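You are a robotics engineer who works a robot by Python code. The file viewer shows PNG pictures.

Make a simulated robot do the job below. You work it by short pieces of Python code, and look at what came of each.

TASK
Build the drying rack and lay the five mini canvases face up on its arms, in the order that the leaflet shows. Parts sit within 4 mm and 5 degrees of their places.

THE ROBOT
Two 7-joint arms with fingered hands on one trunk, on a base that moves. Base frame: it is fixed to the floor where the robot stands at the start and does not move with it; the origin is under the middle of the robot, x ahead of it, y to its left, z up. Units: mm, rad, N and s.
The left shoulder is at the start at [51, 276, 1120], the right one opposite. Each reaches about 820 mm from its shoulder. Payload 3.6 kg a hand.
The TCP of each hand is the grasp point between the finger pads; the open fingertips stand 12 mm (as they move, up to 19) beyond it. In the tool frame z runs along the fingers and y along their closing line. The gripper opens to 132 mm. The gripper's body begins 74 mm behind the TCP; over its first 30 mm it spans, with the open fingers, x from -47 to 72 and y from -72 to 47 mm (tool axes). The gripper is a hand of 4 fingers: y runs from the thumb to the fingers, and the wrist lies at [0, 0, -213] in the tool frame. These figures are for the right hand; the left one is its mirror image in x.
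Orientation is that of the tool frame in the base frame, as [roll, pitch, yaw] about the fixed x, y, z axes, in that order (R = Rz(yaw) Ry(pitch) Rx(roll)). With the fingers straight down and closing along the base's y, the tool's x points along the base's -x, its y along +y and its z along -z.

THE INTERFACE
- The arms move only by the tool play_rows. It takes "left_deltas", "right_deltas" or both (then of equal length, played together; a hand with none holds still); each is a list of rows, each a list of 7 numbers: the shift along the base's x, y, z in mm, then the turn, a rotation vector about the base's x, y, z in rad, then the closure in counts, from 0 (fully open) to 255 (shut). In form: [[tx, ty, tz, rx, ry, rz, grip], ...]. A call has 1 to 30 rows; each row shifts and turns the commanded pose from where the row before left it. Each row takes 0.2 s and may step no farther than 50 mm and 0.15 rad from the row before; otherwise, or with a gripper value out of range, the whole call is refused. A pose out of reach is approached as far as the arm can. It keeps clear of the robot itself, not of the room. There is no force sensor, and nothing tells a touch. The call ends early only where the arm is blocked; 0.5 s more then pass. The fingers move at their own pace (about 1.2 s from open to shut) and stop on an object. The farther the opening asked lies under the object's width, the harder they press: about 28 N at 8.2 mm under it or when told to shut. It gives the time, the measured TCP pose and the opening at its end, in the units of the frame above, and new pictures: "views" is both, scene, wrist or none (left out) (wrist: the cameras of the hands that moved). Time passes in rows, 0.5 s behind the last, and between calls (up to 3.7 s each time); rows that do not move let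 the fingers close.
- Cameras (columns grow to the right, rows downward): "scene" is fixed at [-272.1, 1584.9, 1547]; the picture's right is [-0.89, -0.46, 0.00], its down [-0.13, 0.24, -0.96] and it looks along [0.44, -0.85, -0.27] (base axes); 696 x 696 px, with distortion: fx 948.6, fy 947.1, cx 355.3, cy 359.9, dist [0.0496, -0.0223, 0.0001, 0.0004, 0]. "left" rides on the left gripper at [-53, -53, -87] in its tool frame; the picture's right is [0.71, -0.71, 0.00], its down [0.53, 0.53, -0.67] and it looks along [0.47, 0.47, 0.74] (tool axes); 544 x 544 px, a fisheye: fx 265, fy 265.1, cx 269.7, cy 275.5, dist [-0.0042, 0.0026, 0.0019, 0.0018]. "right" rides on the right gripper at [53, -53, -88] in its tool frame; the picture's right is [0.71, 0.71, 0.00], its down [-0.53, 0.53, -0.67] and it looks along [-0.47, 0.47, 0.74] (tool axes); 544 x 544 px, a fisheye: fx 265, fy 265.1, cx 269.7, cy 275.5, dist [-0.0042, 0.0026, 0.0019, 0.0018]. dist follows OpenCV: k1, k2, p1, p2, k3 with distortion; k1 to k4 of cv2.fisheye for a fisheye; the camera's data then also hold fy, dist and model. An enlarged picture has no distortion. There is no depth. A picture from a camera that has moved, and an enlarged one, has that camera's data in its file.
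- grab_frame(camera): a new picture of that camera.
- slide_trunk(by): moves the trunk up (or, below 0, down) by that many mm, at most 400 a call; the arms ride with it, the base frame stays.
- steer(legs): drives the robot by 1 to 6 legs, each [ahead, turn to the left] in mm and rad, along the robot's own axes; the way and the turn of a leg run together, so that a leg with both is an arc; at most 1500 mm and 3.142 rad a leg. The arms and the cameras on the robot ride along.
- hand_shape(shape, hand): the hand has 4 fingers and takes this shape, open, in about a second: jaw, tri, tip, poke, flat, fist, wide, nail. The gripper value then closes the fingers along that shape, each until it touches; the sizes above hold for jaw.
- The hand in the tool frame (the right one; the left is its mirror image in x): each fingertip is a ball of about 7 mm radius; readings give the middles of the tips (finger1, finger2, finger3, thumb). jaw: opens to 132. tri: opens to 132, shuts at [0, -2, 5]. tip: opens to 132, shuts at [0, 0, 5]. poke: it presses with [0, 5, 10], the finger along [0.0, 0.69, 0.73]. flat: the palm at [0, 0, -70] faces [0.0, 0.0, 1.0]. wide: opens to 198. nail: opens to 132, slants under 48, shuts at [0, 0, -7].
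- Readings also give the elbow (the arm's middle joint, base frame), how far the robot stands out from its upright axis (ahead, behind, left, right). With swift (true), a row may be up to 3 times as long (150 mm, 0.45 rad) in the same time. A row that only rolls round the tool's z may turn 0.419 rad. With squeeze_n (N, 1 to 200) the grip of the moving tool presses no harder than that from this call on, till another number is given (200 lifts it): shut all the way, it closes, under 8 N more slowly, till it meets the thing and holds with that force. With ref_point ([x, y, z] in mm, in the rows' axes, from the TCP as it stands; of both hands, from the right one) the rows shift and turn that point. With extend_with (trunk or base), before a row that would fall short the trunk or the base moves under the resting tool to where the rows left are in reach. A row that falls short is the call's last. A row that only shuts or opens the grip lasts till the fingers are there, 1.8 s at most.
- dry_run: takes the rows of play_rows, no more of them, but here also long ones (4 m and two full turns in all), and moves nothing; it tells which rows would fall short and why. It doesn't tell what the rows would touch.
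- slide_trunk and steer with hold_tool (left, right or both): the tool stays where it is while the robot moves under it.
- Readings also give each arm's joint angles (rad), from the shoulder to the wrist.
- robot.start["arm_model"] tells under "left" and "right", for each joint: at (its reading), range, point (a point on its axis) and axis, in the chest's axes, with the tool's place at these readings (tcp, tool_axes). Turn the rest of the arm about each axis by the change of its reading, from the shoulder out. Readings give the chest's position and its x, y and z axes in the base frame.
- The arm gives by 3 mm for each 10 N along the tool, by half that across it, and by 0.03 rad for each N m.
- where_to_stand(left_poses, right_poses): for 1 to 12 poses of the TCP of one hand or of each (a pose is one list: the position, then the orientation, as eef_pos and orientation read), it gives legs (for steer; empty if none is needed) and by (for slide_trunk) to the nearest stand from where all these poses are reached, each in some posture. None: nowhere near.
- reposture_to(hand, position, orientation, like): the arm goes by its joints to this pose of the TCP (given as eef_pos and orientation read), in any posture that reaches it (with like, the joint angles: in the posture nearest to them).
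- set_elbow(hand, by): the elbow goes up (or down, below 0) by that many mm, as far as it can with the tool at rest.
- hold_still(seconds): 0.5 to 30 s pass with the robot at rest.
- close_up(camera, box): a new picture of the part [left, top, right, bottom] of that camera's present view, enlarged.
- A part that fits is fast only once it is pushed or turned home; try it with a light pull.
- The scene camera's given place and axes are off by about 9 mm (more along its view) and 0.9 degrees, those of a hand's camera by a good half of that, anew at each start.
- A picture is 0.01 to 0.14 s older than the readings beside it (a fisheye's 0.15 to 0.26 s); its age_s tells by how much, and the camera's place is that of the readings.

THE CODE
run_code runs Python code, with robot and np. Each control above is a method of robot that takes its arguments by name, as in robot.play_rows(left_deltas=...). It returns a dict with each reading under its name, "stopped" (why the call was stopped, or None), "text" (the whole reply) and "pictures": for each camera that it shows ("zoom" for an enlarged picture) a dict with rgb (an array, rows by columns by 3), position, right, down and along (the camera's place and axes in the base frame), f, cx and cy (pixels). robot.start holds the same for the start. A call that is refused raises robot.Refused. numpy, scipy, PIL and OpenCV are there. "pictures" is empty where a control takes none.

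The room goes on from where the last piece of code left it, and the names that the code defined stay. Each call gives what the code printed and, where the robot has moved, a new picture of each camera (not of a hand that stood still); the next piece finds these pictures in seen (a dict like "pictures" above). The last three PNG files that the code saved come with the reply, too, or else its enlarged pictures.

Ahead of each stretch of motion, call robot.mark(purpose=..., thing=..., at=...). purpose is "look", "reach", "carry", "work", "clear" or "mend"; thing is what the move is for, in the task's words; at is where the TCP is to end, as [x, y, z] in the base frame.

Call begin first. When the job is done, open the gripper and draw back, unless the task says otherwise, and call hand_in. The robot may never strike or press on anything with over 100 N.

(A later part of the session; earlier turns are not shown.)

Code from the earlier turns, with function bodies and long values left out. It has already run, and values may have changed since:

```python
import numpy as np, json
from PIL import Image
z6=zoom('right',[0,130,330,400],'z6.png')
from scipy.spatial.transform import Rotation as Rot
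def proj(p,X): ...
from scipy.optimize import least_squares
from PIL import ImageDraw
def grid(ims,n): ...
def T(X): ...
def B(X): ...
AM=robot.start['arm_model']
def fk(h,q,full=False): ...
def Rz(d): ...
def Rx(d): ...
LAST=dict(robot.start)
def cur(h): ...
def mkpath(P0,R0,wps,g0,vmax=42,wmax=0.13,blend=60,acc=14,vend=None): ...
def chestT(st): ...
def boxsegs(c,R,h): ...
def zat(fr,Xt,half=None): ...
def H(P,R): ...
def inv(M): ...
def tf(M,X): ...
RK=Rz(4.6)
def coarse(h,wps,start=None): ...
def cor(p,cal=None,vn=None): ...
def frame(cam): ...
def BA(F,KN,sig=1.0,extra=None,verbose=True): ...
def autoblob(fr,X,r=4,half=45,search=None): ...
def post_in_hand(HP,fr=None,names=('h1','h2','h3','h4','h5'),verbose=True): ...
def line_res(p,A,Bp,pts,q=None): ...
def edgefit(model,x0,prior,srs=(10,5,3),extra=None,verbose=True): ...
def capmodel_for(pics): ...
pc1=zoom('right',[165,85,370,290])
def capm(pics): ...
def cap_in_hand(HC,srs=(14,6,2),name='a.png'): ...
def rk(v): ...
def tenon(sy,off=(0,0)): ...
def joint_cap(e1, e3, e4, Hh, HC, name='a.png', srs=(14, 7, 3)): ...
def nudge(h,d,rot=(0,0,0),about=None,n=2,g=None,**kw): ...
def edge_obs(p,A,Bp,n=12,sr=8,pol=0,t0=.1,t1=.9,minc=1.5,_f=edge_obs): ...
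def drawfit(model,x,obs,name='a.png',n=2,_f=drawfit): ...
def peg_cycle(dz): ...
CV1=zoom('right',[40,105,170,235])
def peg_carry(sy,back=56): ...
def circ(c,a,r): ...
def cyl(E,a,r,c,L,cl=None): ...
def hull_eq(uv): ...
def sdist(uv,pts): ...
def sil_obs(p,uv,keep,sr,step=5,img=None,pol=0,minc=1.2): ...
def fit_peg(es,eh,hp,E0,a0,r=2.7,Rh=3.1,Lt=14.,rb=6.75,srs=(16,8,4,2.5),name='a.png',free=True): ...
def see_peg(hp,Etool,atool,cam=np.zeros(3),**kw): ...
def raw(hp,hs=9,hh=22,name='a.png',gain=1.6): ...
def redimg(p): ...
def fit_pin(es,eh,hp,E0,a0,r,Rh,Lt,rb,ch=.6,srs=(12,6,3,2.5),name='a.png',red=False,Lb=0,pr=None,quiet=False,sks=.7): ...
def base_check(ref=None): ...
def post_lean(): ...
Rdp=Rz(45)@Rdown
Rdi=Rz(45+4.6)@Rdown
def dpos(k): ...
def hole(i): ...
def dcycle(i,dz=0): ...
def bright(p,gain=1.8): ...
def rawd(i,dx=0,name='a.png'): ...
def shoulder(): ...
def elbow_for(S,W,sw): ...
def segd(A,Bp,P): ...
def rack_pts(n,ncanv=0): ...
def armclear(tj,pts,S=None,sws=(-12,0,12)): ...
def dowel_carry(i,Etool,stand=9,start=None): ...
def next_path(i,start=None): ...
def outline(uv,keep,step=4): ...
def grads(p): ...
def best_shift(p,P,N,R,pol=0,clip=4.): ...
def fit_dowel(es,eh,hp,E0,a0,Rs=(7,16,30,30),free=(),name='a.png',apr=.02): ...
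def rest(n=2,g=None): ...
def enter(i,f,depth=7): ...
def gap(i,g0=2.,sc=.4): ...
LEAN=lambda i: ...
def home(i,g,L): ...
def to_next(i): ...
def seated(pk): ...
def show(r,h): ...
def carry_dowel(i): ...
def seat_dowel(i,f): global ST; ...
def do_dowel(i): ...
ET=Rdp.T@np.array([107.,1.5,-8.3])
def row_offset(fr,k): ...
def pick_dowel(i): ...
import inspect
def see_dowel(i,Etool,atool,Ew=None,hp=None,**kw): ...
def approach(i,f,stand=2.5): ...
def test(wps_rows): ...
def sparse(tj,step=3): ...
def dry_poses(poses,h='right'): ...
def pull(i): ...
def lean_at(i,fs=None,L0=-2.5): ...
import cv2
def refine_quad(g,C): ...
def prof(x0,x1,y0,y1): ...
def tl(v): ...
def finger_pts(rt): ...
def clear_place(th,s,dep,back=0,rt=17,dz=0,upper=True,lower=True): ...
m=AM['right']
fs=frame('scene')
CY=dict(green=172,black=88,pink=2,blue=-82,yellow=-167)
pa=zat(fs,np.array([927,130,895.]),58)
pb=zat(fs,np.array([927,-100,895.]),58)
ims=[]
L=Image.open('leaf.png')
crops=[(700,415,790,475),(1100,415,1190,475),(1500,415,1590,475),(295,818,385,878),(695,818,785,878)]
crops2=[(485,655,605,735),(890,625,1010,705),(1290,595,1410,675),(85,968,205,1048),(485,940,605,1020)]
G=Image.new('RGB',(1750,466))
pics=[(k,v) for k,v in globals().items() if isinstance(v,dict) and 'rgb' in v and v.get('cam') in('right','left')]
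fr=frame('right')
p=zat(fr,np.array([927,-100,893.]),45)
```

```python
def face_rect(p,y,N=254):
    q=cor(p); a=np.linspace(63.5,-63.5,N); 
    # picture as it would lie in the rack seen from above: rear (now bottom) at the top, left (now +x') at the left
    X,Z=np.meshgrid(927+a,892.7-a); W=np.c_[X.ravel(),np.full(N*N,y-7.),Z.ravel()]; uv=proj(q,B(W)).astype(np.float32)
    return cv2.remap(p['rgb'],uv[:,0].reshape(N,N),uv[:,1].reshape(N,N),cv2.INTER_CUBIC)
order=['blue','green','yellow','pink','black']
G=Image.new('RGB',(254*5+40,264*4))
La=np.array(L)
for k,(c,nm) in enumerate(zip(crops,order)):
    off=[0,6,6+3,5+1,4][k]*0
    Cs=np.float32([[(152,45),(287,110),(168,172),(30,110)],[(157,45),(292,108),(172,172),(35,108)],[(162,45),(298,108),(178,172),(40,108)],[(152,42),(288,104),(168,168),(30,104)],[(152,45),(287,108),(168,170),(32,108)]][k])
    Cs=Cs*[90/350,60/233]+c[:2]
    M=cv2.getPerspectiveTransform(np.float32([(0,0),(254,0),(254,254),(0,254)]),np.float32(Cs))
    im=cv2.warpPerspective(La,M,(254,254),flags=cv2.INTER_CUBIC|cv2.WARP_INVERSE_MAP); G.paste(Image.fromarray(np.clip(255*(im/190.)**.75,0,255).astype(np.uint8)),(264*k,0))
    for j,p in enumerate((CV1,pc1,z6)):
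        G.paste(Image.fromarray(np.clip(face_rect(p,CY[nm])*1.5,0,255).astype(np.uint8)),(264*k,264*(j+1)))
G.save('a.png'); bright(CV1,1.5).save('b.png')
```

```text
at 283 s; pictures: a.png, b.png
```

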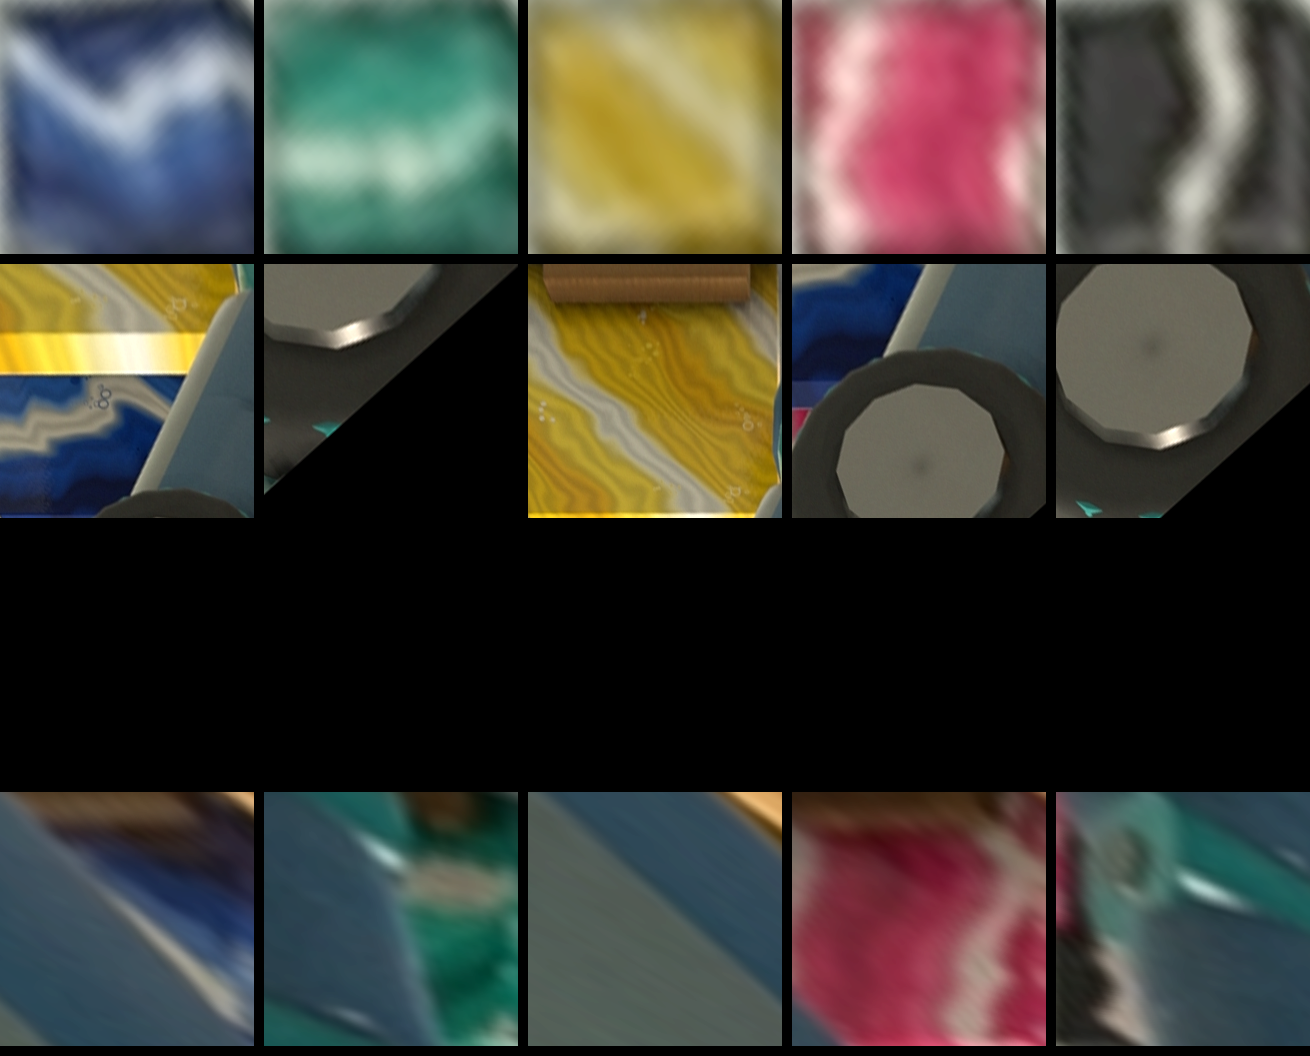

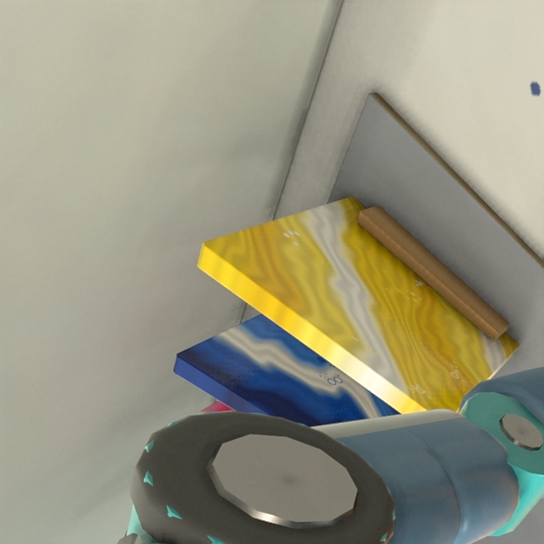

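```python
def Rtool(z,a):
    z=np.array(z,float); z/=np.linalg.norm(z); a=np.array(a,float); a=a-z*(a@z); a/=np.linalg.norm(a); b=np.cross(z,a)
    return np.c_[(a+b)/2**.5,(b-a)/2**.5,z]
def chest_now(h=0):
    return T(np.array(LAST['chest position']))+[0,0,h], np.array([T(v) for v in np.array(LAST['chest axes'])]).T
LO,HI=np.array(AM['right']['range']).T
def swivel(S,E,W):
    u=(W-S)/np.linalg.norm(W-S); o=np.cross(u,[0,0,1.]); o/=np.linalg.norm(o); up=np.cross(o,u); return np.degrees(np.arctan2((E-S)@up,(E-S)@o))
def ik_sw(P,R,sw,h=0,q0=None,ch=None):
    c,Rc=ch or chest_now(h)
    def res(q):
        p,r,pts,ax=fk('right',q,True); pts=pts@Rc.T+c; p=Rc@p+c; r=Rc@r
        d=(swivel(pts[1],pts[3],pts[5])-sw+180)%360-180
        return np.r_[(p-P)/200,Rot.from_matrix(R@r.T).as_rotvec(),np.radians(d)]
    s=least_squares(res,q0 if q0 is not None else [1.2,.5,0,1.5,0,1,0]); q=(s.x+np.pi)%(2*np.pi)-np.pi
    pts=fk('right',q,True)[2]@Rc.T+c
    return q,np.linalg.norm(s.fun),pts
def other(q):
    q=q.copy(); q[4]+=np.pi; q[5]*=-1; q[6]+=np.pi; return (q+np.pi)%(2*np.pi)-np.pi
def marg(q): return np.minimum(q-LO,HI-q).min()
al=np.radians(7)
Rpk=Rtool([np.cos(al),0,-np.sin(al)],[0,-1,0])
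Rpl=Rtool(RK@[-np.sin(al),-np.cos(al),0],[0,0,1])
ZL=[938+50*k for k in range(5)]
for h in(100,200):
  print('h',h)
  for nm,P,R in [('pick yellow',np.array([868,-167,900.]),Rpk),('pick blue',np.array([868,-82,900.]),Rpk),('pick green',np.array([868,172,900.]),Rpk),('pre0',rk([-80,200,88+6]),Rpl),('pl0',rk([-80,66,88]),Rpl),('pre4',rk([-80,200,288+6]),Rpl),('pl4',rk([-80,66,288]),Rpl)]:
    for sw in(-90,-60,-30,30,60):
        q,e,pts=ik_sw(P,R,sw,h,q0=[1.2,.3,0,1.5,0,1,0] if sw<-45 else [2,1.4,-1.5,1.5,0,1,0]); 
        if q[5]<0: q=other(q)
        print('%-12s sw %4d e %.3f q'%(nm,sw,e),q.round(2),'m %.2f'%marg(q),'| other',other(q)[4:].round(2),'m %.2f'%marg(other(q)),'elb',pts[3].round())
```

```text
0.26 -1.2  -0.25] m 0.41 elb [ 543.  -54. 1067.]
pick green   sw   60 e 0.000 q [ 1.72 -0.09 -2.36  0.75 -2.48  1.11  3.09] m -0.09 | other [ 0.67 -1.11 -0.05] m 0.20 elb [ 528.  -24. 1096.]
pre0         sw  -90 e 0.000 q [ 0.79 -0.12 -0.05  1.19  1.4   2.14  0.47] m -0.13 | other [-1.75 -2.14 -2.67] m -0.13 elb [ 462. -115.  896.]
pre0         sw  -60 e 0.000 q [ 0.86  0.16 -0.47  1.19  1.84  2.44  0.49] m -0.43 | other [-1.3  -2.44 -2.66] m -0.43 elb [ 506. -173.  914.]
pre0         sw  -30 e 0.000 q [ 1.03  0.38 -0.91  1.2   2.54  2.69  0.81] m -0.68 | other [-0.6  -2.69 -2.33] m -0.68 elb [ 550. -209.  964.]
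pre0         sw   30 e 0.000 q [ 1.56  0.47 -1.89  1.21 -1.89  2.46  1.94] m -0.46 | other [ 1.25 -2.46 -1.2 ] m -0.46 elb [ 596. -181. 1104.]
pre0         sw   60 e 0.000 q [ 1.79  0.32 -2.36  1.2  -1.44  2.16  1.98] m -0.15 | other [ 1.7  -2.16 -1.16] m -0.15 elb [ 585. -124. 1155.]
pl0          sw  -90 e 0.000 q [0.62 0.02 0.12 1.42 1.46 1.87 0.41] m 0.13 | other [-1.69 -1.87 -2.73] m 0.13 elb [ 448. -178.  866.]
pl0          sw  -60 e 0.000 q [ 0.65  0.35 -0.29  1.42  1.86  2.22  0.45] m -0.22 | other [-1.28 -2.22 -2.69] m -0.22 elb [ 480. -259.  887.]
pl0          sw  -30 e 0.000 q [-2.29 -3.12  2.4   1.21  2.55  2.41  0.88] m -2.72 | other [-0.59 -2.41 -2.26] m -2.72 elb [ 501. -289.  975.]
pl0          sw   30 e 0.000 q [ 1.46  0.82 -1.87  1.44 -2.12  2.38  1.88] m -0.38 | other [ 1.02 -2.38 -1.26] m -0.38 elb [ 591. -294. 1112.]
pl0          sw   60 e 0.000 q [ 1.75  0.64 -2.4   1.43 -1.66  2.04  2.02] m -0.03 | other [ 1.48 -2.04 -1.12] m -0.03 elb [ 599. -223. 1172.]
pre4         sw  -90 e 0.000 q [ 1.08 -0.11  0.07  1.42  1.14  1.98 -0.07] m 0.03 | other [-2.   -1.98  3.07] m -0.07 elb [512. -85. 965.]
pre4         sw  -60 e 0.000 q [ 1.12  0.21 -0.33  1.42  1.47  2.32 -0.18] m -0.31 | other [-1.68 -2.32  2.96] m -0.31 elb [ 556. -159.  988.]
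pre4         sw  -30 e 0.000 q [ 1.28  0.49 -0.75  1.43  1.91  2.67 -0.12] m -0.67 | other [-1.23 -2.67  3.02] m -0.67 elb [ 589. -215. 1052.]
pre4         sw   30 e 0.000 q [ 1.9   0.7  -1.79  1.44 -1.92  2.68  1.67] m -0.67 | other [ 1.22 -2.68 -1.47] m -0.67 elb [ 587. -215. 1233.]
pre4         sw   60 e 0.000 q [ 2.2   0.54 -2.3   1.43 -1.48  2.32  1.74] m -0.31 | other [ 1.66 -2.32 -1.4 ] m -0.31 elb [ 554. -158. 1299.]
pl4          sw  -90 e 0.000 q [ 0.94  0.07  0.2   1.64  1.32  1.77 -0.12] m 0.24 | other [-1.82 -1.77  3.02] m -0.02 elb [ 519. -157.  934.]
pl4          sw  -60 e 0.000 q [ 0.93  0.44 -0.18  1.64  1.65  2.17 -0.16] m -0.16 | other [-1.49 -2.17  2.98] m -0.16 elb [ 546. -253.  961.]
pl4          sw  -30 e 0.000 q [-2.05  3.    2.51  1.48  2.26  2.49  0.22] m -0.90 | other [-0.88 -2.49 -2.93] m -0.90 elb [ 536. -310. 1055.]
pl4          sw   30 e 0.000 q [ 1.88  1.05 -1.88  1.67 -2.12  2.54  1.56] m -0.54 | other [ 1.02 -2.54 -1.58] m -0.54 elb [ 565. -323. 1243.]
pl4          sw   60 e 0.000 q [ 2.24  0.83 -2.48  1.65 -1.66  2.15  1.74] m -0.15 | other [ 1.48 -2.15 -1.4 ] m -0.15 elb [ 547. -250. 1318.]
h 200
pick yellow  sw  -90 e 0.000 q [0.33 0.03 0.16 1.45 2.53 0.27 1.4 ] m 0.34 | other [-0.62 -0.27 -1.74] m 0.43 elb [ 371. -213.  926.]
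pick yellow  sw  -60 e 0.000 q [ 0.35  0.36 -0.25  1.45  2.28  0.53  2.08] m 0.59 | other [-0.87 -0.53 -1.06] m 0.76 elb [ 399. -298.  944.]
pick yellow  sw  -30 e 0.000 q [ 0.49  0.66 -0.69  1.46  2.34  0.8   2.48] m 0.52 | other [-0.8  -0.8  -0.67] m 1.06 elb [ 449. -356.  996.]
pick yellow  sw   30 e 0.000 q [ 1.16  0.87 -1.84  1.47  2.72  1.23 -3.11] m -0.11 | other [-0.42 -1.23  0.03] m 0.72 elb [ 561. -338. 1139.]
pick yellow  sw   60 e 0.000 q [ 1.47  0.69 -2.39  1.46  2.99  1.34 -2.74] m -0.13 | other [-0.15 -1.34  0.4 ] m 0.17 elb [ 593. -266. 1190.]
pick blue    sw  -90 e 0.000 q [ 0.41 -0.02 -0.02  1.35  2.06  0.41  1.87] m 0.38 | other [-1.08 -0.41 -1.27] m 0.38 elb [ 386. -185.  934.]
pick blue    sw  -60 e 0.000 q [ 0.48  0.29 -0.43  1.35  2.18  0.71  2.2 ] m 0.68 | other [-0.96 -0.71 -0.94] m 0.69 elb [ 428. -258.  951.]
pick blue    sw  -30 e 0.000 q [ 0.66  0.54 -0.88  1.36  2.38  0.97  2.5 ] m 0.49 | other [-0.76 -0.97 -0.64] m 0.94 elb [ 484. -302. 1000.]
pick blue    sw   30 e 0.000 q [ 1.27  0.65 -1.93  1.37  2.9   1.31 -3.12] m -0.12 | other [-0.25 -1.31  0.02] m 0.64 elb [ 581. -265. 1137.]
pick blue    sw   60 e 0.000 q [ 1.53  0.47 -2.42  1.36 -3.08  1.34 -2.77] m -0.22 | other [ 0.06 -1.34  0.37] m 0.15 elb [ 595. -193. 1186.]
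pick green   sw  -90 e 0.077 q [ 1.25 -0.42  1.63  0.19 -0.4   0.71  3.  ] m -0.01 | other [ 2.74 -0.71 -0.15] m -0.01 elb [ 475.  -25. 1080.]
pick green   sw  -60 e 0.077 q [ 1.15 -0.28 -0.52  0.2   1.83  0.82  2.8 ] m 0.12 | other [-1.31 -0.82 -0.34] m 0.12 elb [ 475.  -26. 1078.]
pick green   sw  -30 e 0.077 q [ 1.19 -0.24 -1.04  0.2   2.34  0.87  2.84] m 0.16 | other [-0.8  -0.87 -0.31] m 0.16 elb [ 475.  -26. 1079.]
pick green   sw   30 e 0.077 q [ 1.25 -0.23 -1.63  0.19  2.92  0.9   2.91] m -0.06 | other [-0.22 -0.9  -0.23] m 0.16 elb [ 475.  -25. 1080.]
pick green   sw   60 e 0.077 q [ 1.25 -0.23 -1.63  0.19  2.92  0.9   2.91] m -0.06 | other [-0.22 -0.9  -0.23] m 0.16 elb [ 475.  -25. 1080.]
pre0         sw  -90 e 0.000 q [ 0.79 -0.12 -0.05  0.83  1.63  2.16  0.89] m -0.15 | other [-1.52 -2.16 -2.26] m -0.15 elb [ 463. -115.  997.]
pre0         sw  -60 e 0.000 q [ 0.85  0.08 -0.51  0.84  2.16  2.36  0.97] m -0.36 | other [-0.98 -2.36 -2.17] m -0.36 elb [ 493. -152. 1008.]
pre0         sw  -30 e 0.000 q [ 0.98  0.23 -0.98  0.84  2.84  2.5   1.25] m -0.49 | other [-0.3  -2.5  -1.89] m -0.49 elb [ 527. -173. 1039.]
pre0         sw   30 e 0.000 q [ 1.36  0.28 -1.94  0.85 -2.02  2.32  1.86] m -0.31 | other [ 1.12 -2.32 -1.28] m -0.31 elb [ 570. -147. 1125.]
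pre0         sw   60 e 0.000 q [ 1.52  0.16 -2.41  0.84 -1.52  2.1   1.91] m -0.09 | other [ 1.62 -2.1  -1.23] m -0.09 elb [ 567. -107. 1156.]
pl0          sw  -90 e 0.000 q [0.59 0.02 0.11 1.12 1.56 1.89 0.76] m 0.11 | other [-1.58 -1.89 -2.38] m 0.11 elb [ 440. -180.  960.]
pl0          sw  -60 e 0.000 q [ 0.62  0.29 -0.34  1.12  2.03  2.17  0.83] m -0.17 | other [-1.11 -2.17 -2.31] m -0.17 elb [ 468. -242.  976.]
pl0          sw  -30 e 0.000 q [-2.3  -2.95  2.33  0.8   2.71  2.21  1.22] m -2.55 | other [-0.43 -2.21 -1.93] m -2.55 elb [ 491. -241. 1052.]
pl0          sw   30 e 0.000 q [ 1.27  0.64 -1.87  1.14 -2.21  2.25  1.88] m -0.24 | other [ 0.93 -2.25 -1.27] m -0.24 elb [ 581. -262. 1136.]
pl0          sw   60 e 0.000 q [ 1.49  0.5  -2.38  1.13 -1.71  1.98  2.01] m 0.03 | other [ 1.43 -1.98 -1.14] m 0.03 elb [ 594. -205. 1178.]
pre4         sw  -90 e 0.000 q [ 0.9  -0.12 -0.    1.36  1.24  2.07  0.16] m -0.06 | other [-1.9  -2.07 -2.98] m -0.06 elb [ 483. -103. 1020.]
pre4         sw  -60 e 0.000 q [ 0.96  0.19 -0.41  1.37  1.6   2.4   0.09] m -0.40 | other [-1.54 -2.4  -3.05] m -0.40 elb [ 529. -172. 1042.]
pre4         sw  -30 e 0.000 q [ 1.13  0.45 -0.83  1.38  2.16  2.73  0.28] m -0.73 | other [-0.99 -2.73 -2.86] m -0.73 elb [ 571. -219. 1103.]
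pre4         sw   30 e 0.000 q [ 1.73  0.61 -1.84  1.39 -1.84  2.58  1.88] m -0.57 | other [ 1.3  -2.58 -1.26] m -0.57 elb [ 598. -202. 1273.]
pre4         sw   60 e 0.000 q [ 2.01  0.44 -2.33  1.38 -1.43  2.23  1.91] m -0.22 | other [ 1.71 -2.23 -1.23] m -0.22 elb [ 577. -141. 1335.]
pl4          sw  -90 e 0.000 q [0.75 0.04 0.15 1.59 1.37 1.83 0.12] m 0.18 | other [-1.77 -1.83 -3.02] m -0.02 elb [ 478. -169.  990.]
pl4          sw  -60 e 0.000 q [ 0.76  0.4  -0.23  1.59  1.73  2.21  0.11] m -0.20 | other [-1.41 -2.21 -3.03] m -0.20 elb [ 510. -260. 1015.]
pl4          sw  -30 e 0.000 q [-2.2   3.07  2.46  1.41  2.39  2.49  0.53] m -1.05 | other [-0.75 -2.49 -2.61] m -1.05 elb [ 517. -307. 1109.]
pl4          sw   30 e 0.000 q [ 1.67  0.96 -1.87  1.61 -2.08  2.48  1.77] m -0.47 | other [ 1.06 -2.48 -1.37] m -0.47 elb [ 583. -313. 1282.]
pl4          sw   60 e 0.000 q [ 2.    0.75 -2.44  1.6  -1.64  2.1   1.92] m -0.09 | other [ 1.5  -2.1  -1.22] m -0.09 elb [ 580. -238. 1353.]
at 283 s; pictures: none, as the robot has not moved
```

```python
def Rtool(rpy): return Rot.from_euler('xyz',rpy).as_matrix()
print(cur('right')[0].round(1),cur('right')[1].round(2).tolist())
def Rza(z,a,h='left'):
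    """tool frame from its z and the side on which the camera rides"""
    z=np.array(z,float); z/=np.linalg.norm(z); a=np.array(a,float); a=a-z*(a@z); a/=np.linalg.norm(a); b=np.cross(z,a)
    return np.c_[(a+b)/2**.5,(b-a)/2**.5,z] if h=='right' else np.c_[(b-a)/2**.5,-(a+b)/2**.5,z]
Rt=Rza([1,0,0],[0,0,1]); print(np.linalg.det(Rt), Rt@[-53,-53,-87])
def chest_at(turn=0,back=0,h=0):
    c,Rc=chest_now(h); x,y,hd=LAST['robot x, y, heading']; b=T([x,y,0]); f=T([np.cos(hd),np.sin(hd),0]); Z=Rz(turn)
    return b-back*f+Z@(c-b),Z@Rc
def ikL(P,R,sw,ch,q0=None,h='left'):
    c,Rc=ch
    def res(q):
        p,r,pts,ax=fk(h,q,True); pts=pts@Rc.T+c; p=Rc@p+c; r=Rc@r; s=swivel(pts[1],pts[3],pts[5]); s=180-s if h=='left' else s
        return np.r_[(p-P)/200,Rot.from_matrix(R@r.T).as_rotvec(),np.radians((s-sw+180)%360-180)]
    s=least_squares(res,q0 if q0 is not None else [1.0,.5,-1,1.2,0,1,0]); q=(s.x+np.pi)%(2*np.pi)-np.pi
    if q[5]<0: q=other(q)
    return q,np.linalg.norm(s.fun),fk(h,q,True)[2]@Rc.T+c
al=np.radians(6)
Rpk=Rza([np.cos(al),0,-np.sin(al)],[0,-1,0]); Rpl=Rza(RK@[-np.sin(al),-np.cos(al),0],[0,0,1])
keys=[('pick yellow',np.array([868,-167,897.]),Rpk),('pick blue',np.array([868,-82,897.]),Rpk),('pick green',np.array([868,172,897.]),Rpk),('pre0',rk([-88,200,88+6]),Rpl),('pl0',rk([-82,66,88]),Rpl),('pre4',rk([-88,200,288+6]),Rpl),('pl4',rk([-82,66,288]),Rpl)]
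for turn,h in((-33,0),):
  ch=chest_at(turn,0,h); print('turn',turn,'h',h,'S',(ch[0]+ch[1]@[38.9,276,22.8]).round())
  for nm,P,R in keys:
    for sw in(-60,-30,0,30):
        q,e,pts=ikL(P,R,sw,ch)
        print('%-11s sw %4d e %.2f'%(nm,sw,e),q.round(2),'m %.2f'%marg(q),'| other m %.2f'%marg(other(q)),'elb',pts[3].round())
```

```text
[ 682.1 -338.2 1132.8] [[-0.65, -0.76, 0.04], [-0.76, 0.65, 0.01], [-0.03, -0.02, -1.0]]
0.9999999999999999 [-87.    -0.    74.95]
turn -33 h 0 S [ 320.  276. 1042.]
pick yellow sw  -60 e 0.00 [ 1.2  -0.11 -0.5   0.85  2.29  1.17 -1.03] m 0.29 | other m 0.29 elb [524.  89. 892.]
pick yellow sw  -30 e 0.00 [ 1.33  0.05 -0.94  0.86  2.7   1.31 -0.84] m 0.16 | other m 0.45 elb [557. 105. 927.]
pick yellow sw    0 e 0.00 [ 1.52  0.13 -1.38  0.86  3.12  1.36 -0.61] m -0.26 | other m 0.47 elb [574. 105. 976.]
pick yellow sw   30 e 0.00 [ 1.72  0.13 -1.83  0.86 -2.75  1.32 -0.38] m 0.11 | other m 0.24 elb [ 570.   88. 1026.]
pick blue   sw  -60 e 0.00 [ 0.96  0.08 -0.51  1.32  2.38  1.24 -1.23] m 0.48 | other m 0.49 elb [535. 167. 835.]
pick blue   sw  -30 e 0.00 [ 1.15  0.32 -0.92  1.33  2.72  1.43 -0.94] m 0.14 | other m 0.57 elb [588. 198. 893.]
pick blue   sw    0 e 0.00 [ 1.42  0.45 -1.37  1.34  3.09  1.52 -0.61] m -0.22 | other m 0.47 elb [617. 199. 975.]
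pick blue   sw   30 e 0.00 [ 1.73  0.44 -1.85  1.34 -2.83  1.47 -0.27] m 0.03 | other m 0.13 elb [ 614.  169. 1057.]
pick green  sw  -60 e 0.00 [ 0.46  0.46 -0.15  1.98  2.74  1.1  -1.57] m 0.13 | other m 0.54 elb [484. 352. 771.]
pick green  sw  -30 e 0.00 [ 0.6   0.86 -0.51  1.99  2.82  1.26 -1.12] m 0.04 | other m 0.53 elb [534. 426. 854.]
pick green  sw    0 e 0.00 [ 0.98  1.17 -1.09  2.    2.96  1.38 -0.66] m -0.10 | other m 0.51 elb [577. 446. 969.]
pick green  sw   30 e 0.00 [ 1.61  1.2  -1.92  2.01  3.11  1.43 -0.18] m -0.24 | other m 0.04 elb [ 603.  403. 1085.]
pre0        sw  -60 e 0.00 [ 0.82  0.3  -0.35  1.59 -1.64  0.76 -1.52] m 0.70 | other m 0.70 elb [546. 247. 818.]
pre0        sw  -30 e 0.00 [ 1.01  0.61 -0.76  1.6  -1.19  0.37 -1.64] m 0.91 | other m 0.91 elb [597. 299. 888.]
pre0        sw    0 e 0.00 [ 1.33  0.8  -1.28  1.61  0.54  0.21 -3.05] m -0.05 | other m 0.26 elb [628. 311. 986.]
pre0        sw   30 e 0.00 [ 1.72  0.8  -1.86  1.61  1.44  0.56  2.63] m 0.37 | other m 0.70 elb [ 630.  277. 1086.]
pl0         sw  -60 e 0.00 [ 1.14  0.05 -0.43  1.   -1.45  0.62 -1.86] m 0.45 | other m 0.45 elb [553. 135. 882.]
pl0         sw  -30 e 0.00 [ 1.28  0.25 -0.87  1.01 -0.78  0.39 -2.1 ] m 0.65 | other m 0.50 elb [589. 162. 925.]
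pl0         sw    0 e 0.00 [ 1.48  0.36 -1.34  1.01  0.39  0.33 -2.86] m 0.14 | other m 0.11 elb [608. 166. 986.]
pl0         sw   30 e 0.00 [ 1.72  0.35 -1.83  1.01  1.24  0.53  2.98] m 0.02 | other m 0.74 elb [ 605.  146. 1047.]
pre4        sw  -60 e 0.00 [ 1.22  0.35 -0.21  1.59 -1.78  0.95 -1.07] m 0.75 | other m 0.75 elb [606. 206. 930.]
pre4        sw  -30 e 0.00 [ 1.36  0.68 -0.63  1.6  -1.44  0.57 -1.05] m 0.92 | other m 0.91 elb [631. 275. 999.]
pre4        sw    0 e 0.00 [ 1.66  0.91 -1.16  1.61 -0.56  0.22 -1.61] m 0.90 | other m 0.29 elb [ 627.  310. 1096.]
pre4        sw   30 e 0.00 [ 2.09  0.94 -1.81  1.61  1.15  0.37 -3.03] m -0.03 | other m 0.76 elb [ 594.  299. 1196.]
pl4         sw  -60 e 0.00 [ 1.48  0.1  -0.27  1.01 -1.73  0.79 -1.38] m 0.50 | other m 0.50 elb [580. 110. 988.]
pl4         sw  -30 e 0.00 [ 1.59  0.32 -0.72  1.02 -1.24  0.52 -1.42] m 0.72 | other m 0.72 elb [ 606.  147. 1032.]
pl4         sw    0 e 0.00 [ 1.78  0.46 -1.21  1.03 -0.37  0.32 -1.87] m 0.86 | other m 0.09 elb [ 609.  167. 1093.]
pl4         sw   30 e 0.00 [ 2.02  0.49 -1.72  1.03  0.82  0.39 -2.66] m 0.34 | other m 0.54 elb [ 590.  162. 1156.]
at 283 s; pictures: none, as the robot has not moved
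```

```python
CX0,CZ0=927.8,892.7
def Rmid(roll,yaw,pitch=6):
    """left tool: starts along +x' pitched down with the camera on the right; roll brings the painted face up; yaw about the vertical"""
    a=np.radians(pitch); return Rz(yaw)@Rx(-roll)@Rza([np.cos(a),0,-np.sin(a)],[0,-1,0])
print(np.abs(Rmid(90,-85.4)-Rpl).max(), np.abs(Rmid(0,0)-Rpk).max())
def carry_wps(y,k,G=None):
    G=np.array([CX0-63.5+6,y,897.]) if G is None else G; pre=rk([-88,207,88+50*k+10]); zt=max(1040,pre[2]-40)
    w1=G+[-4,0,40]; w2=np.array([G[0]-45,y,1025.]); ym=(y-110)/2 if y>-110 else -125
    w3=np.array([765,ym,zt+5]); w4=rk([-84,250,0]); w4[2]=max(pre[2]+(25 if k<2 else 0),0)
    return [(w1,Rpk),(w2,Rmid(10,-3)),(w3,Rmid(75,-40)),(w4,Rmid(90,-82)),(pre,Rpl)]
def scan(turn,back,hs,sws=(10,25,40)):
    for k,nm in enumerate(order):
        ch=chest_at(turn,back,hs[k]); y=CY[nm]; G=np.array([CX0-63.5+6,y,897.])
        rows,tj=mkpath(G,Rpk,carry_wps(y,k)+[(rk([-82,60,88+50*k]),Rpl)],255,blend=40)
        tj=[(G+[-50,0,0],Rpk),(G,Rpk)]+tj; o=[]
        for sw in sws:
            q=other(ikL(*tj[0],sw,ch)[0]); Q=[]; E=[]; er=0
            for P,R in tj:
                q1,e,pts=ikL(P,R,sw,ch,q0=q); q=other(q1); Q.append(q); E.append(pts[3]); er=max(er,e)
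            Q=np.array(Q); mg=np.minimum(Q-LO,HI-Q); j=np.unravel_index(mg.argmin(),mg.shape)
            o.append('sw%d m %.2f(j%d@%d) j6>%.2f step %.2f e%.2f'%(sw,mg.min(),j[1]+1,j[0],np.abs(Q[:,5]).min(),np.abs(np.diff(Q,axis=0))[1:].max(),er))
        print('%-6s'%nm,len(tj),' | '.join(o))
for turn,back,hs in((-35,0,[0,25,50,100,150]),(-43,18,[0,50,100,150,200]),(-43,18,[0,0,50,50,100])):
    ch=chest_at(turn,back); print(turn,back,hs,(ch[0]+ch[1]@[38.9,276,22.8]).round()); scan(turn,back,hs)
```

```text
2.220446049250313e-16 0.0
-35 0 [0, 25, 50, 100, 150] [ 328.  271. 1042.]
blue   29 sw10 m -0.10(j7@10) j6>0.22 step 6.18 e0.00 | sw25 m -0.10(j7@8) j6>0.43 step 6.18 e0.00 | sw40 m -0.09(j7@6) j6>0.61 step 6.18 e0.00
green  29 sw10 m -0.11(j7@10) j6>0.19 step 6.18 e0.00 | sw25 m -0.10(j7@8) j6>0.41 step 6.18 e0.00 | sw40 m -0.14(j7@1) j6>0.58 step 6.24 e0.00
yellow 29 sw10 m -0.13(j7@10) j6>0.20 step 6.18 e0.00 | sw25 m -0.13(j7@8) j6>0.41 step 6.17 e0.00 | sw40 m -0.10(j7@7) j6>0.56 step 6.17 e0.00
pink   29 sw10 m -0.12(j7@9) j6>0.20 step 6.19 e0.00 | sw25 m -0.12(j7@7) j6>0.41 step 6.19 e0.00 | sw40 m -0.13(j7@3) j6>0.56 step 0.25 e0.00
black  29 sw10 m -0.13(j7@9) j6>0.20 step 6.19 e0.00 | sw25 m -0.13(j7@6) j6>0.41 step 6.20 e0.00 | sw40 m -0.06(j7@3) j6>0.56 step 0.24 e0.00
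-43 18 [0, 50, 100, 150, 200] [ 341.  243. 1042.]
blue   29 sw10 m -0.11(j7@10) j6>0.22 step 6.18 e0.00 | sw25 m -0.13(j7@8) j6>0.45 step 6.18 e0.00 | sw40 m -0.13(j7@6) j6>0.62 step 6.19 e0.00
green  29 sw10 m -0.13(j7@10) j6>0.22 step 6.17 e0.00 | sw25 m -0.11(j7@7) j6>0.45 step 6.18 e0.00 | sw40 m -0.21(j3@11) j6>0.62 step 6.27 e0.00
yellow 29 sw10 m -0.13(j7@9) j6>0.26 step 6.18 e0.00 | sw25 m -0.12(j7@7) j6>0.46 step 6.17 e0.00 | sw40 m -0.11(j7@5) j6>0.62 step 6.20 e0.00
pink   29 sw10 m -0.10(j7@9) j6>0.26 step 6.19 e0.00 | sw25 m -0.13(j7@6) j6>0.46 step 6.22 e0.00 | sw40 m -0.06(j7@3) j6>0.62 step 0.22 e0.00
black  29 sw10 m -0.11(j7@8) j6>0.26 step 6.19 e0.00 | sw25 m -0.12(j7@0) j6>0.46 step 6.23 e0.00 | sw40 m -0.01(j7@3) j6>0.62 step 0.21 e0.00
-43 18 [0, 0, 50, 50, 100] [ 341.  243. 1042.]
blue   29 sw10 m -0.11(j7@10) j6>0.22 step 6.18 e0.00 | sw25 m -0.13(j7@8) j6>0.45 step 6.18 e0.00 | sw40 m -0.13(j7@6) j6>0.62 step 6.19 e0.00
green  29 sw10 m -0.11(j7@11) j6>0.16 step 6.18 e0.00 | sw25 m -0.11(j7@8) j6>0.39 step 6.18 e0.00 | sw40 m -0.40(j3@11) j6>0.57 step 6.24 e0.00
yellow 29 sw10 m -0.11(j7@10) j6>0.20 step 6.18 e0.00 | sw25 m -0.12(j7@8) j6>0.40 step 6.17 e0.00 | sw40 m -0.12(j7@6) j6>0.57 step 6.17 e0.00
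pink   29 sw10 m -0.12(j7@10) j6>0.14 step 6.19 e0.00 | sw25 m -0.12(j7@7) j6>0.34 step 6.19 e0.00 | sw40 m -0.14(j7@2) j6>0.51 step 6.27 e0.00
black  29 sw10 m -0.10(j7@10) j6>0.14 step 6.19 e0.00 | sw25 m -0.12(j7@7) j6>0.34 step 6.20 e0.00 | sw40 m -0.09(j7@3) j6>0.51 step 0.25 e0.00
at 283 s; pictures: none, as the robot has not moved
```

```python
def qpath(tj,sw,ch,neg=True):
    f=other if neg else (lambda q:q); q=f(ikL(*tj[0],sw if np.isscalar(sw) else sw[0],ch)[0]); Q=[];E=[]
    for j,(P,R) in enumerate(tj):
        s=sw if np.isscalar(sw) else np.interp(j,[0,len(tj)-1],sw)
        q1,e,pts=ikL(P,R,s,ch,q0=q); q=f(q1); Q.append(q); E.append(pts[3])
    return np.unwrap(np.array(Q),axis=0),np.array(E)
ch=chest_at(-43,18,30); y=-82; G=np.array([CX0-63.5+6,y,897.])
rows,tj=mkpath(G,Rpk,carry_wps(y,0)+[(rk([-82,60,88]),Rpl)],255,blend=40); tj=[(G,Rpk)]+tj
for sw in (10,-30):
    Q,E=qpath(tj,sw,ch)
    for j in range(0,len(tj),2): print(j,tj[j][0].round(),Q[j].round(2),E[j].round())
```

```text
0 [870. -82. 897.] [ 1.4   0.71 -1.52  1.5   0.01 -1.59  2.7 ] [ 647.  190. 1018.]
2 [866. -82. 929.] [ 1.44  0.74 -1.5   1.57  0.06 -1.62  2.66] [ 650.  195. 1038.]
4 [ 837.  -82. 1000.] [ 1.55  0.84 -1.45  1.77  0.15 -1.69  2.71] [ 653.  211. 1081.]
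6 [ 817.  -84. 1028.] [ 1.6   0.93 -1.42  1.9   0.22 -1.63  2.86] [ 653.  233. 1103.]
8 [ 805.  -87. 1032.] [ 1.59  1.02 -1.4   2.    0.25 -1.49  3.05] [ 652.  261. 1110.]
10 [ 793.  -89. 1036.] [ 1.57  1.11 -1.39  2.08  0.22 -1.33  3.26] [ 649.  289. 1113.]
12 [ 782.  -92. 1040.] [ 1.53  1.18 -1.37  2.13  0.15 -1.16  3.49] [ 644.  314. 1111.]
14 [ 770.  -95. 1043.] [ 1.48  1.24 -1.36  2.16  0.01 -1.01  3.75] [ 639.  334. 1105.]
16 [ 750. -103. 1031.] [ 1.4   1.29 -1.34  2.16 -0.15 -0.77  3.96] [ 634.  354. 1094.]
18 [ 725. -114. 1007.] [ 1.31  1.31 -1.32  2.11 -0.42 -0.46  4.23] [ 631.  365. 1079.]
20 [ 700. -125.  984.] [ 1.24  1.27 -1.32  2.   -1.24 -0.26  5.05] [ 632.  363. 1061.]
22 [ 690. -170.  952.] [ 1.27  1.1  -1.39  1.79 -1.96 -0.31  5.75] [ 646.  315. 1040.]
24 [ 698. -250.  943.] [ 1.38  0.85 -1.46  1.52 -1.97 -0.32  5.81] [ 653.  234. 1032.]
26 [ 706. -310.  939.] [ 1.43  0.66 -1.49  1.27 -2.1  -0.34  5.98] [ 644.  171. 1025.]
0 [870. -82. 897.] [ 0.97  0.53 -0.84  1.49 -0.46 -1.48  2.22] [604. 201. 898.]
2 [866. -82. 929.] [ 1.01  0.55 -0.82  1.56 -0.42 -1.53  2.16] [611. 201. 910.]
4 [ 837.  -82. 1000.] [ 1.07  0.6  -0.76  1.75 -0.32 -1.64  2.14] [624. 205. 935.]
6 [ 817.  -84. 1028.] [ 1.09  0.65 -0.71  1.89 -0.19 -1.65  2.26] [631. 217. 947.]
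8 [ 805.  -87. 1032.] [ 1.05  0.71 -0.66  1.98 -0.06 -1.55  2.44] [632. 240. 948.]
10 [ 793.  -89. 1036.] [ 1.    0.78 -0.61  2.05  0.04 -1.42  2.62] [631. 265. 946.]
12 [ 782.  -92. 1040.] [ 0.93  0.83 -0.56  2.11  0.11 -1.25  2.81] [627. 290. 941.]
14 [ 770.  -95. 1043.] [ 0.86  0.87 -0.52  2.14  0.13 -1.05  3.  ] [619. 312. 933.]
16 [ 750. -103. 1031.] [ 0.77  0.9  -0.48  2.14  0.25 -0.8   3.03] [608. 334. 923.]
18 [ 725. -114. 1007.] [ 0.69  0.91 -0.45  2.08  0.57 -0.53  2.81] [597. 350. 912.]
20 [ 700. -125.  984.] [ 0.66  0.9  -0.46  1.98  1.28 -0.36  2.18] [591. 351. 903.]
22 [ 690. -170.  952.] [ 0.75  0.8  -0.59  1.77  1.87 -0.35  1.56] [600. 312. 896.]
24 [ 698. -250.  943.] [ 0.94  0.64 -0.73  1.51  2.01 -0.31  1.39] [614. 236. 908.]
26 [ 706. -310.  939.] [ 1.08  0.49 -0.81  1.26  2.23 -0.31  1.16] [612. 175. 922.]
at 283 s; pictures: none, as the robot has not moved
```

```python
def dls(P,R,q,ch,W=np.ones(7),h='right',lim=.05,it=40):
    c,Rc=ch; Pc=Rc.T@(P-c); Rt=Rc.T@R; q=np.array(q,float)
    for _ in range(it):
        p,r,pts,axs=fk(h,q,True); e=np.r_[(Pc-p)/200,Rot.from_matrix(Rt@r.T).as_rotvec()]
        if np.linalg.norm(e)<1e-4: break
        J=np.r_[np.cross(axs,p-pts).T/200,axs.T]*W
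        dq=W*(J.T@np.linalg.solve(J@J.T+1e-4*np.eye(6),e)); l=((q<=LO+lim+1e-3)&(dq<0))|((q>=HI-lim-1e-3)&(dq>0))
        if l.any(): J[:,l]=0; dq=W*(J.T@np.linalg.solve(J@J.T+1e-4*np.eye(6),e))
        q=np.clip(q+dq*min(1,.15/max(abs(dq).max(),1e-9)),LO+lim,HI-lim)
    return q,np.linalg.norm(e),fk(h,q,True)[2]@Rc.T+c
def sim(tj,q,ch,**k):
    Q=[];E=[];er=[]
    for P,R in tj: q,e,pts=dls(P,R,q,ch,**k); Q.append(q); E.append(pts); er.append(e)
    return np.array(Q),np.array(E),np.array(er)
ch=chest_now(); S0=shoulder()
def q_at(P,R,elb):
    sw=swivel(S0,np.array(elb,float),P-213*R[:,2]); return ikL(P,R,sw,ch,q0=LAST['right_joint angles'],h='right')[0]
for i,P,e0,e1,e2 in ((6,[682.3,-335.3,1032.6],[438,-469,1156],[580,-184,1136],[405,-477,1178]),(7,[688.7,-426.2,1082],[424,-463,1182],[537,-126,1211],[415,-461,1196]),(8,[683,-335.2,1081.5],[425,-453,1201],[531,-99,1200],[405,-447,1221]),(9,[687.5,-425,1133.5],[424,-436,1226],[506,-57,1201],[418,-440,1225])):
    P=np.array(P); q=q_at(P,Rdi,e0); t1=next_path(i,start=(P,Rdi))[1]; Q,E,er=sim(t1,q,ch); t2=dowel_carry(i,ET,start=(dpos(i)+[0,0,7.5],Rdp))[1]; Q2,E2,er2=sim(t2,Q[-1],ch)
    print(i,q.round(2),'tray',E[-1,3].round(),e1,'back',E2[-1,3].round(),e2,'j6max',Q[:,5].max().round(2),Q2[:,5].max().round(2))
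fs=frame('scene'); p=zat(fs,T(LAST['right_elbow'])*.5+.5*(cur('right')[0]+[0,0,213]),100); q=cor(p); im=bright(p,1.3); d=ImageDraw.Draw(im)
pts=fk('right',LAST['right_joint angles'],True)[2]@ch[1].T+ch[0]
for X in(pts[3],pts[5],(pts[3]+pts[5])/2):
    u,v=proj(q,B(X))[0]; s=q['f']/((B(X)-q['position'])@q['along'])
    for r_ in(30,40,50): d.ellipse([u-r_*s,v-r_*s,u+r_*s,v+r_*s],outline=(255,0,0))
p2=zat(fs,np.array([590,50,845.]),90); q2=cor(p2); im2=bright(p2,1.4); d=ImageDraw.Draw(im2)
for x in(545,635):
    for z in(829,852): d.line([tuple(v) for v in proj(q2,B(np.array([[x,-100,z],[x,212,z]])))],fill=(255,0,0))
grid([im,im2],2).save('a.png')
```

```text
6 [ 1.92  1.67 -1.45  1.61 -1.2   1.84  1.3 ] tray [ 580. -181. 1149.] [580, -184, 1136] back [ 398. -470. 1197.] [405, -477, 1178] j6max 1.95 1.96
7 [ 2.36  1.67 -1.95  1.27 -1.22  1.92  0.94] tray [ 519. -112. 1229.] [537, -126, 1211] back [ 409. -456. 1211.] [415, -461, 1196] j6max 1.96 1.86
8 [ 2.47  1.59 -2.04  1.48 -1.09  1.82  1.21] tray [ 526.  -94. 1207.] [531, -99, 1200] back [ 400. -445. 1233.] [405, -447, 1221] j6max 1.92 1.96
9 [ 2.66  1.52 -2.34  1.09 -1.08  1.93  0.83] tray [ 486.  -44. 1218.] [506, -57, 1201] back [ 404. -431. 1247.] [418, -440, 1225] j6max 1.96 1.89
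at 283 s; pictures: a.png
```

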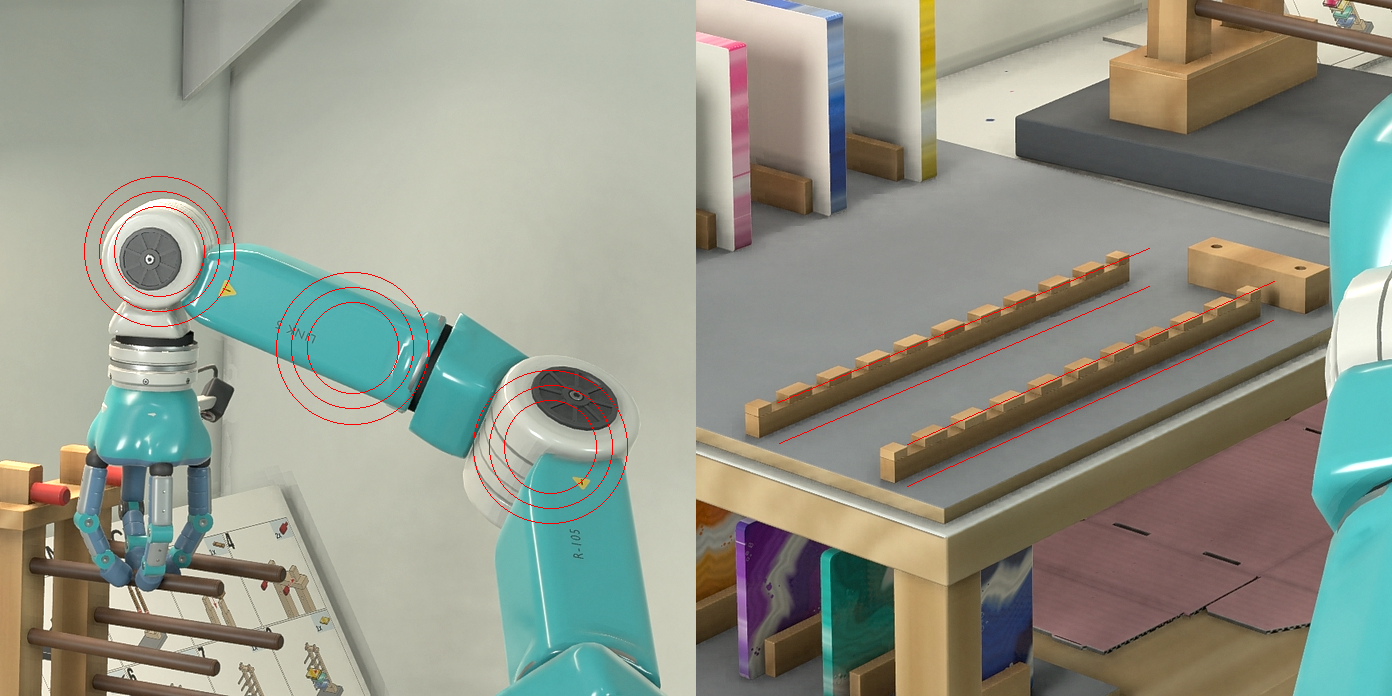

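```python
CTH=14.5
def world(k,held=True):
    """obstacle boxes (centre,R,half) with k canvases already in the rack"""
    W={'tray':([768,-330,729],np.eye(3),[270,566,100]),'rail1':([555,63,838],np.eye(3),[8,162,10]),'rail2':([648,63,838],np.eye(3),[8,162,10]),'pegblock':([590,-155,845],np.eye(3),[60,18,17]),
       'wall':([1135,0,1000],np.eye(3),[100,1000,1000]),'plate':(rk([-52.5,0,-12]),RK,[137.5,110,12]),'block':(rk([0,0,20]),RK,[30,80,20]),'cap':(rk([-3,0,312]),RK,[27,75,7])}
    for sy in(1,-1):
        W['post%d'%sy]=(rk([-2,45*sy,190]),RK,[17,15,150]); W['peg%d'%sy]=(rk([-28,45*sy,326]),RK,[12,6,6])
        for l in range(5): W['arm%d_%d'%(l,sy)]=(rk([-92,45*sy,75+50*l]),RK,[77,6,6])
    for j,nm in enumerate(order):
        W['hold_'+nm]=([CX0,CY[nm],841],np.eye(3),[50,17,12])
        if j<k: W['in_'+nm]=(rk([-88,0,88+50*j]),RK,[65,63.5,7.5])
        elif j>k or not held: W[nm]=([CX0,CY[nm],CZ0],np.eye(3),[63.5,8,63.5])
    return W
def bdist(X,b):
    c,R,h=b; v=np.abs((X-np.array(c))@R)-h; return np.linalg.norm(np.maximum(v,0),axis=1)+np.minimum(v.max(1),0)
def lab(R):
    a=(R[:,0]-R[:,1])/2**.5; return np.c_[np.cross(a,R[:,2]),a,R[:,2]]
def hand_pts(P,R,rt):
    F,Rr=finger_pts(rt); body=[([0,0,z],r) for z,r in((-90,32),(-110,38),(-140,33),(-170,33))]+[([a*25,b*25,-85],14) for a in(1,-1) for b in(1,-1)]+[([0,85,-100],20),([0,55,-105],12),([0,70,-125],14)]
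    return P+np.r_[F,[b[0] for b in body]]@lab(R).T,np.r_[Rr,[b[1] for b in body]]
def arm_pts(J):
    S,E,W=J[1],J[3],J[5]; t=np.linspace(0,1,8)[:,None]
    return np.r_[S+(E-S)*t,E+(W-E)*t,[E],[W]],np.r_[np.full(8,48),np.linspace(46,38,8),62,46]
def canvas_pts(M):
    a=np.linspace(-63.5,63.5,14); E=[[u,s*63.5] for u in a for s in(1,-1)]+[[s*63.5,u] for u in a for s in(1,-1)]
    return tf(M,np.array([[u,v,w] for u,v in E for w in(-7.3,7.3)]))
def check(tj,J,W,rt,Mh=None,skip=()):
    out={}
    for j,(P,R) in enumerate(tj):
        sets={'hand':hand_pts(P,R,rt[j] if hasattr(rt,'__len__') else rt)}
        if J is not None: sets['arm']=arm_pts(J[j])
        if Mh is not None: c=canvas_pts(H(P,R)@Mh); sets['canvas']=(c,np.zeros(len(c)))
        for s,(X,r_) in sets.items():
            for n,b in W.items():
                if (s,n) in skip: continue
                d=(bdist(X,b)-r_).min()
                if d<out.get(s,(1e9,))[0]: out[s]=(round(float(d),1),n,j)
    return out
def RmR(roll,yaw,pitch=0):
    a=np.radians(pitch); return Rz(yaw)@Rx(-roll)@Rza([np.cos(a),0,-np.sin(a)],[0,-1,0],'right')
RC_stand=np.c_[[0,0,1.],[-1,0,0],[0,-1,0]]     # canvas axes (rear, left, face) while it stands
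print(np.linalg.det(RC_stand))
GZ=22; DEP=10
def grasp_pose(nm,al=0): return np.array([CX0-63.5+DEP-4,CY[nm],CZ0+GZ]),RmR(0,0,al)
def Mhand0(al=0):
    P,R=grasp_pose('blue',al); return inv(H(P,R))@H([CX0,CY['blue'],CZ0],RC_stand)
def tool_for(c_rack,Mh,yaw=0):
    M=H(rk(c_rack),Rz(yaw)@RK)@inv(Mh); return M[:3,3],M[:3,:3]
def carry_wps(nm,k,Mh,G=None,al=0):
    G=grasp_pose(nm,al)[0] if G is None else G; zc=88+50*k+11; pre=tool_for([-112,140,zc],Mh,yaw=10); y=G[1]
    w1=G+[-5,0,36]; w2=np.array([G[0]-60,y,1035.]); ym=max((y-130)/2,-130)
    w3=np.array([725,ym,max(1040,pre[0][2]-25)]); w4=tool_for([-112,180,zc+(28 if k<2 else 0)],Mh,yaw=22)
    return [(w1,RmR(0,0,al)),(w2,RmR(8,-3,al)),(w3,RmR(75,-35,al)),w4,pre]
Mh=Mhand0()
for h in(150,):
  for k,nm in enumerate(order):
    ch=chest_now(h if nm!='green' else 110); G,Rg=grasp_pose(nm)
    q0=ikL(G+[-50,0,0],Rg,-75,ch,q0=[.4,0,0,1.4,2,.4,1.8],h='right')[0]
    t0=[(G+[-x,0,0],Rg) for x in(50,25,0)]
    t1=mkpath(G,Rg,carry_wps(nm,k,Mh),255,blend=40)[1]; t2=mkpath(*t1[-1],[tool_for([-92,60,99+50*k],Mh),tool_for([-87,10,96+50*k],Mh),tool_for([-87,10,88+50*k],Mh)],255,vmax=20)[1]
    Q,J,er=sim(t0+t1+t2,q0,ch); mg=np.minimum(Q-LO,HI-Q)
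    print(nm,len(t1),'err',er.max().round(3),'margins',mg.min(0).round(2),'j6min',np.abs(Q[:,5]).min().round(2),'step',np.abs(np.diff(Q,axis=0)).max().round(2),'sw',[round(swivel(j[1],j[3],j[5])) for j in J[::5]])
    print('   ',check(t0+t1+t2,J,world(k),16),check(t1[3:]+t2[:-3],None,world(k),16,Mh)['canvas'])
```

```text
1.0
blue 22 err 0.0 margins [1.46 0.31 1.91 0.51 0.46 0.05 0.97] j6min 0.6 step 0.15 sw [-75, -71, -67, -63, -74, -87, -83]
    {'hand': (4.0, 'arm0_1', 33), 'arm': (-2.5, 'pegblock', 1)} (-1.4, 'yellow', 5)
green 22 err 0.0 margins [1.75 0.13 2.01 0.6  0.85 0.05 0.54] j6min 0.94 step 0.21 sw [-75, -75, -79, -76, -76, -84, -82]
    {'hand': (4.0, 'arm1_1', 33), 'arm': (2.0, 'tray', 32)} (-7.4, 'black', 3)
yellow 22 err 0.0 margins [1.34 0.33 1.92 0.4  0.27 0.05 1.2 ] j6min 0.41 step 0.16 sw [-75, -66, -62, -58, -73, -84, -82]
    {'hand': (4.0, 'arm2_1', 33), 'arm': (6.4, 'pegblock', 0)} (8.4, 'post1', 24)
pink 22 err 0.0 margins [1.6  0.35 1.96 0.64 0.62 0.05 0.82] j6min 0.75 step 0.18 sw [-75, -74, -72, -67, -74, -82, -80]
    {'hand': (4.0, 'arm3_1', 33), 'arm': (11.6, 'pegblock', 1)} (8.4, 'post1', 24)
black 22 err 0.0 margins [1.78 0.28 2.02 0.63 0.77 0.05 0.65] j6min 0.86 step 0.2 sw [-75, -75, -77, -72, -74, -79, -79]
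    {'hand': (4.0, 'arm4_1', 33), 'arm': (20.8, 'rail2', 2)} (-0.9, 'cap', 23)
at 283 s; pictures: none, as the robot has not moved
```

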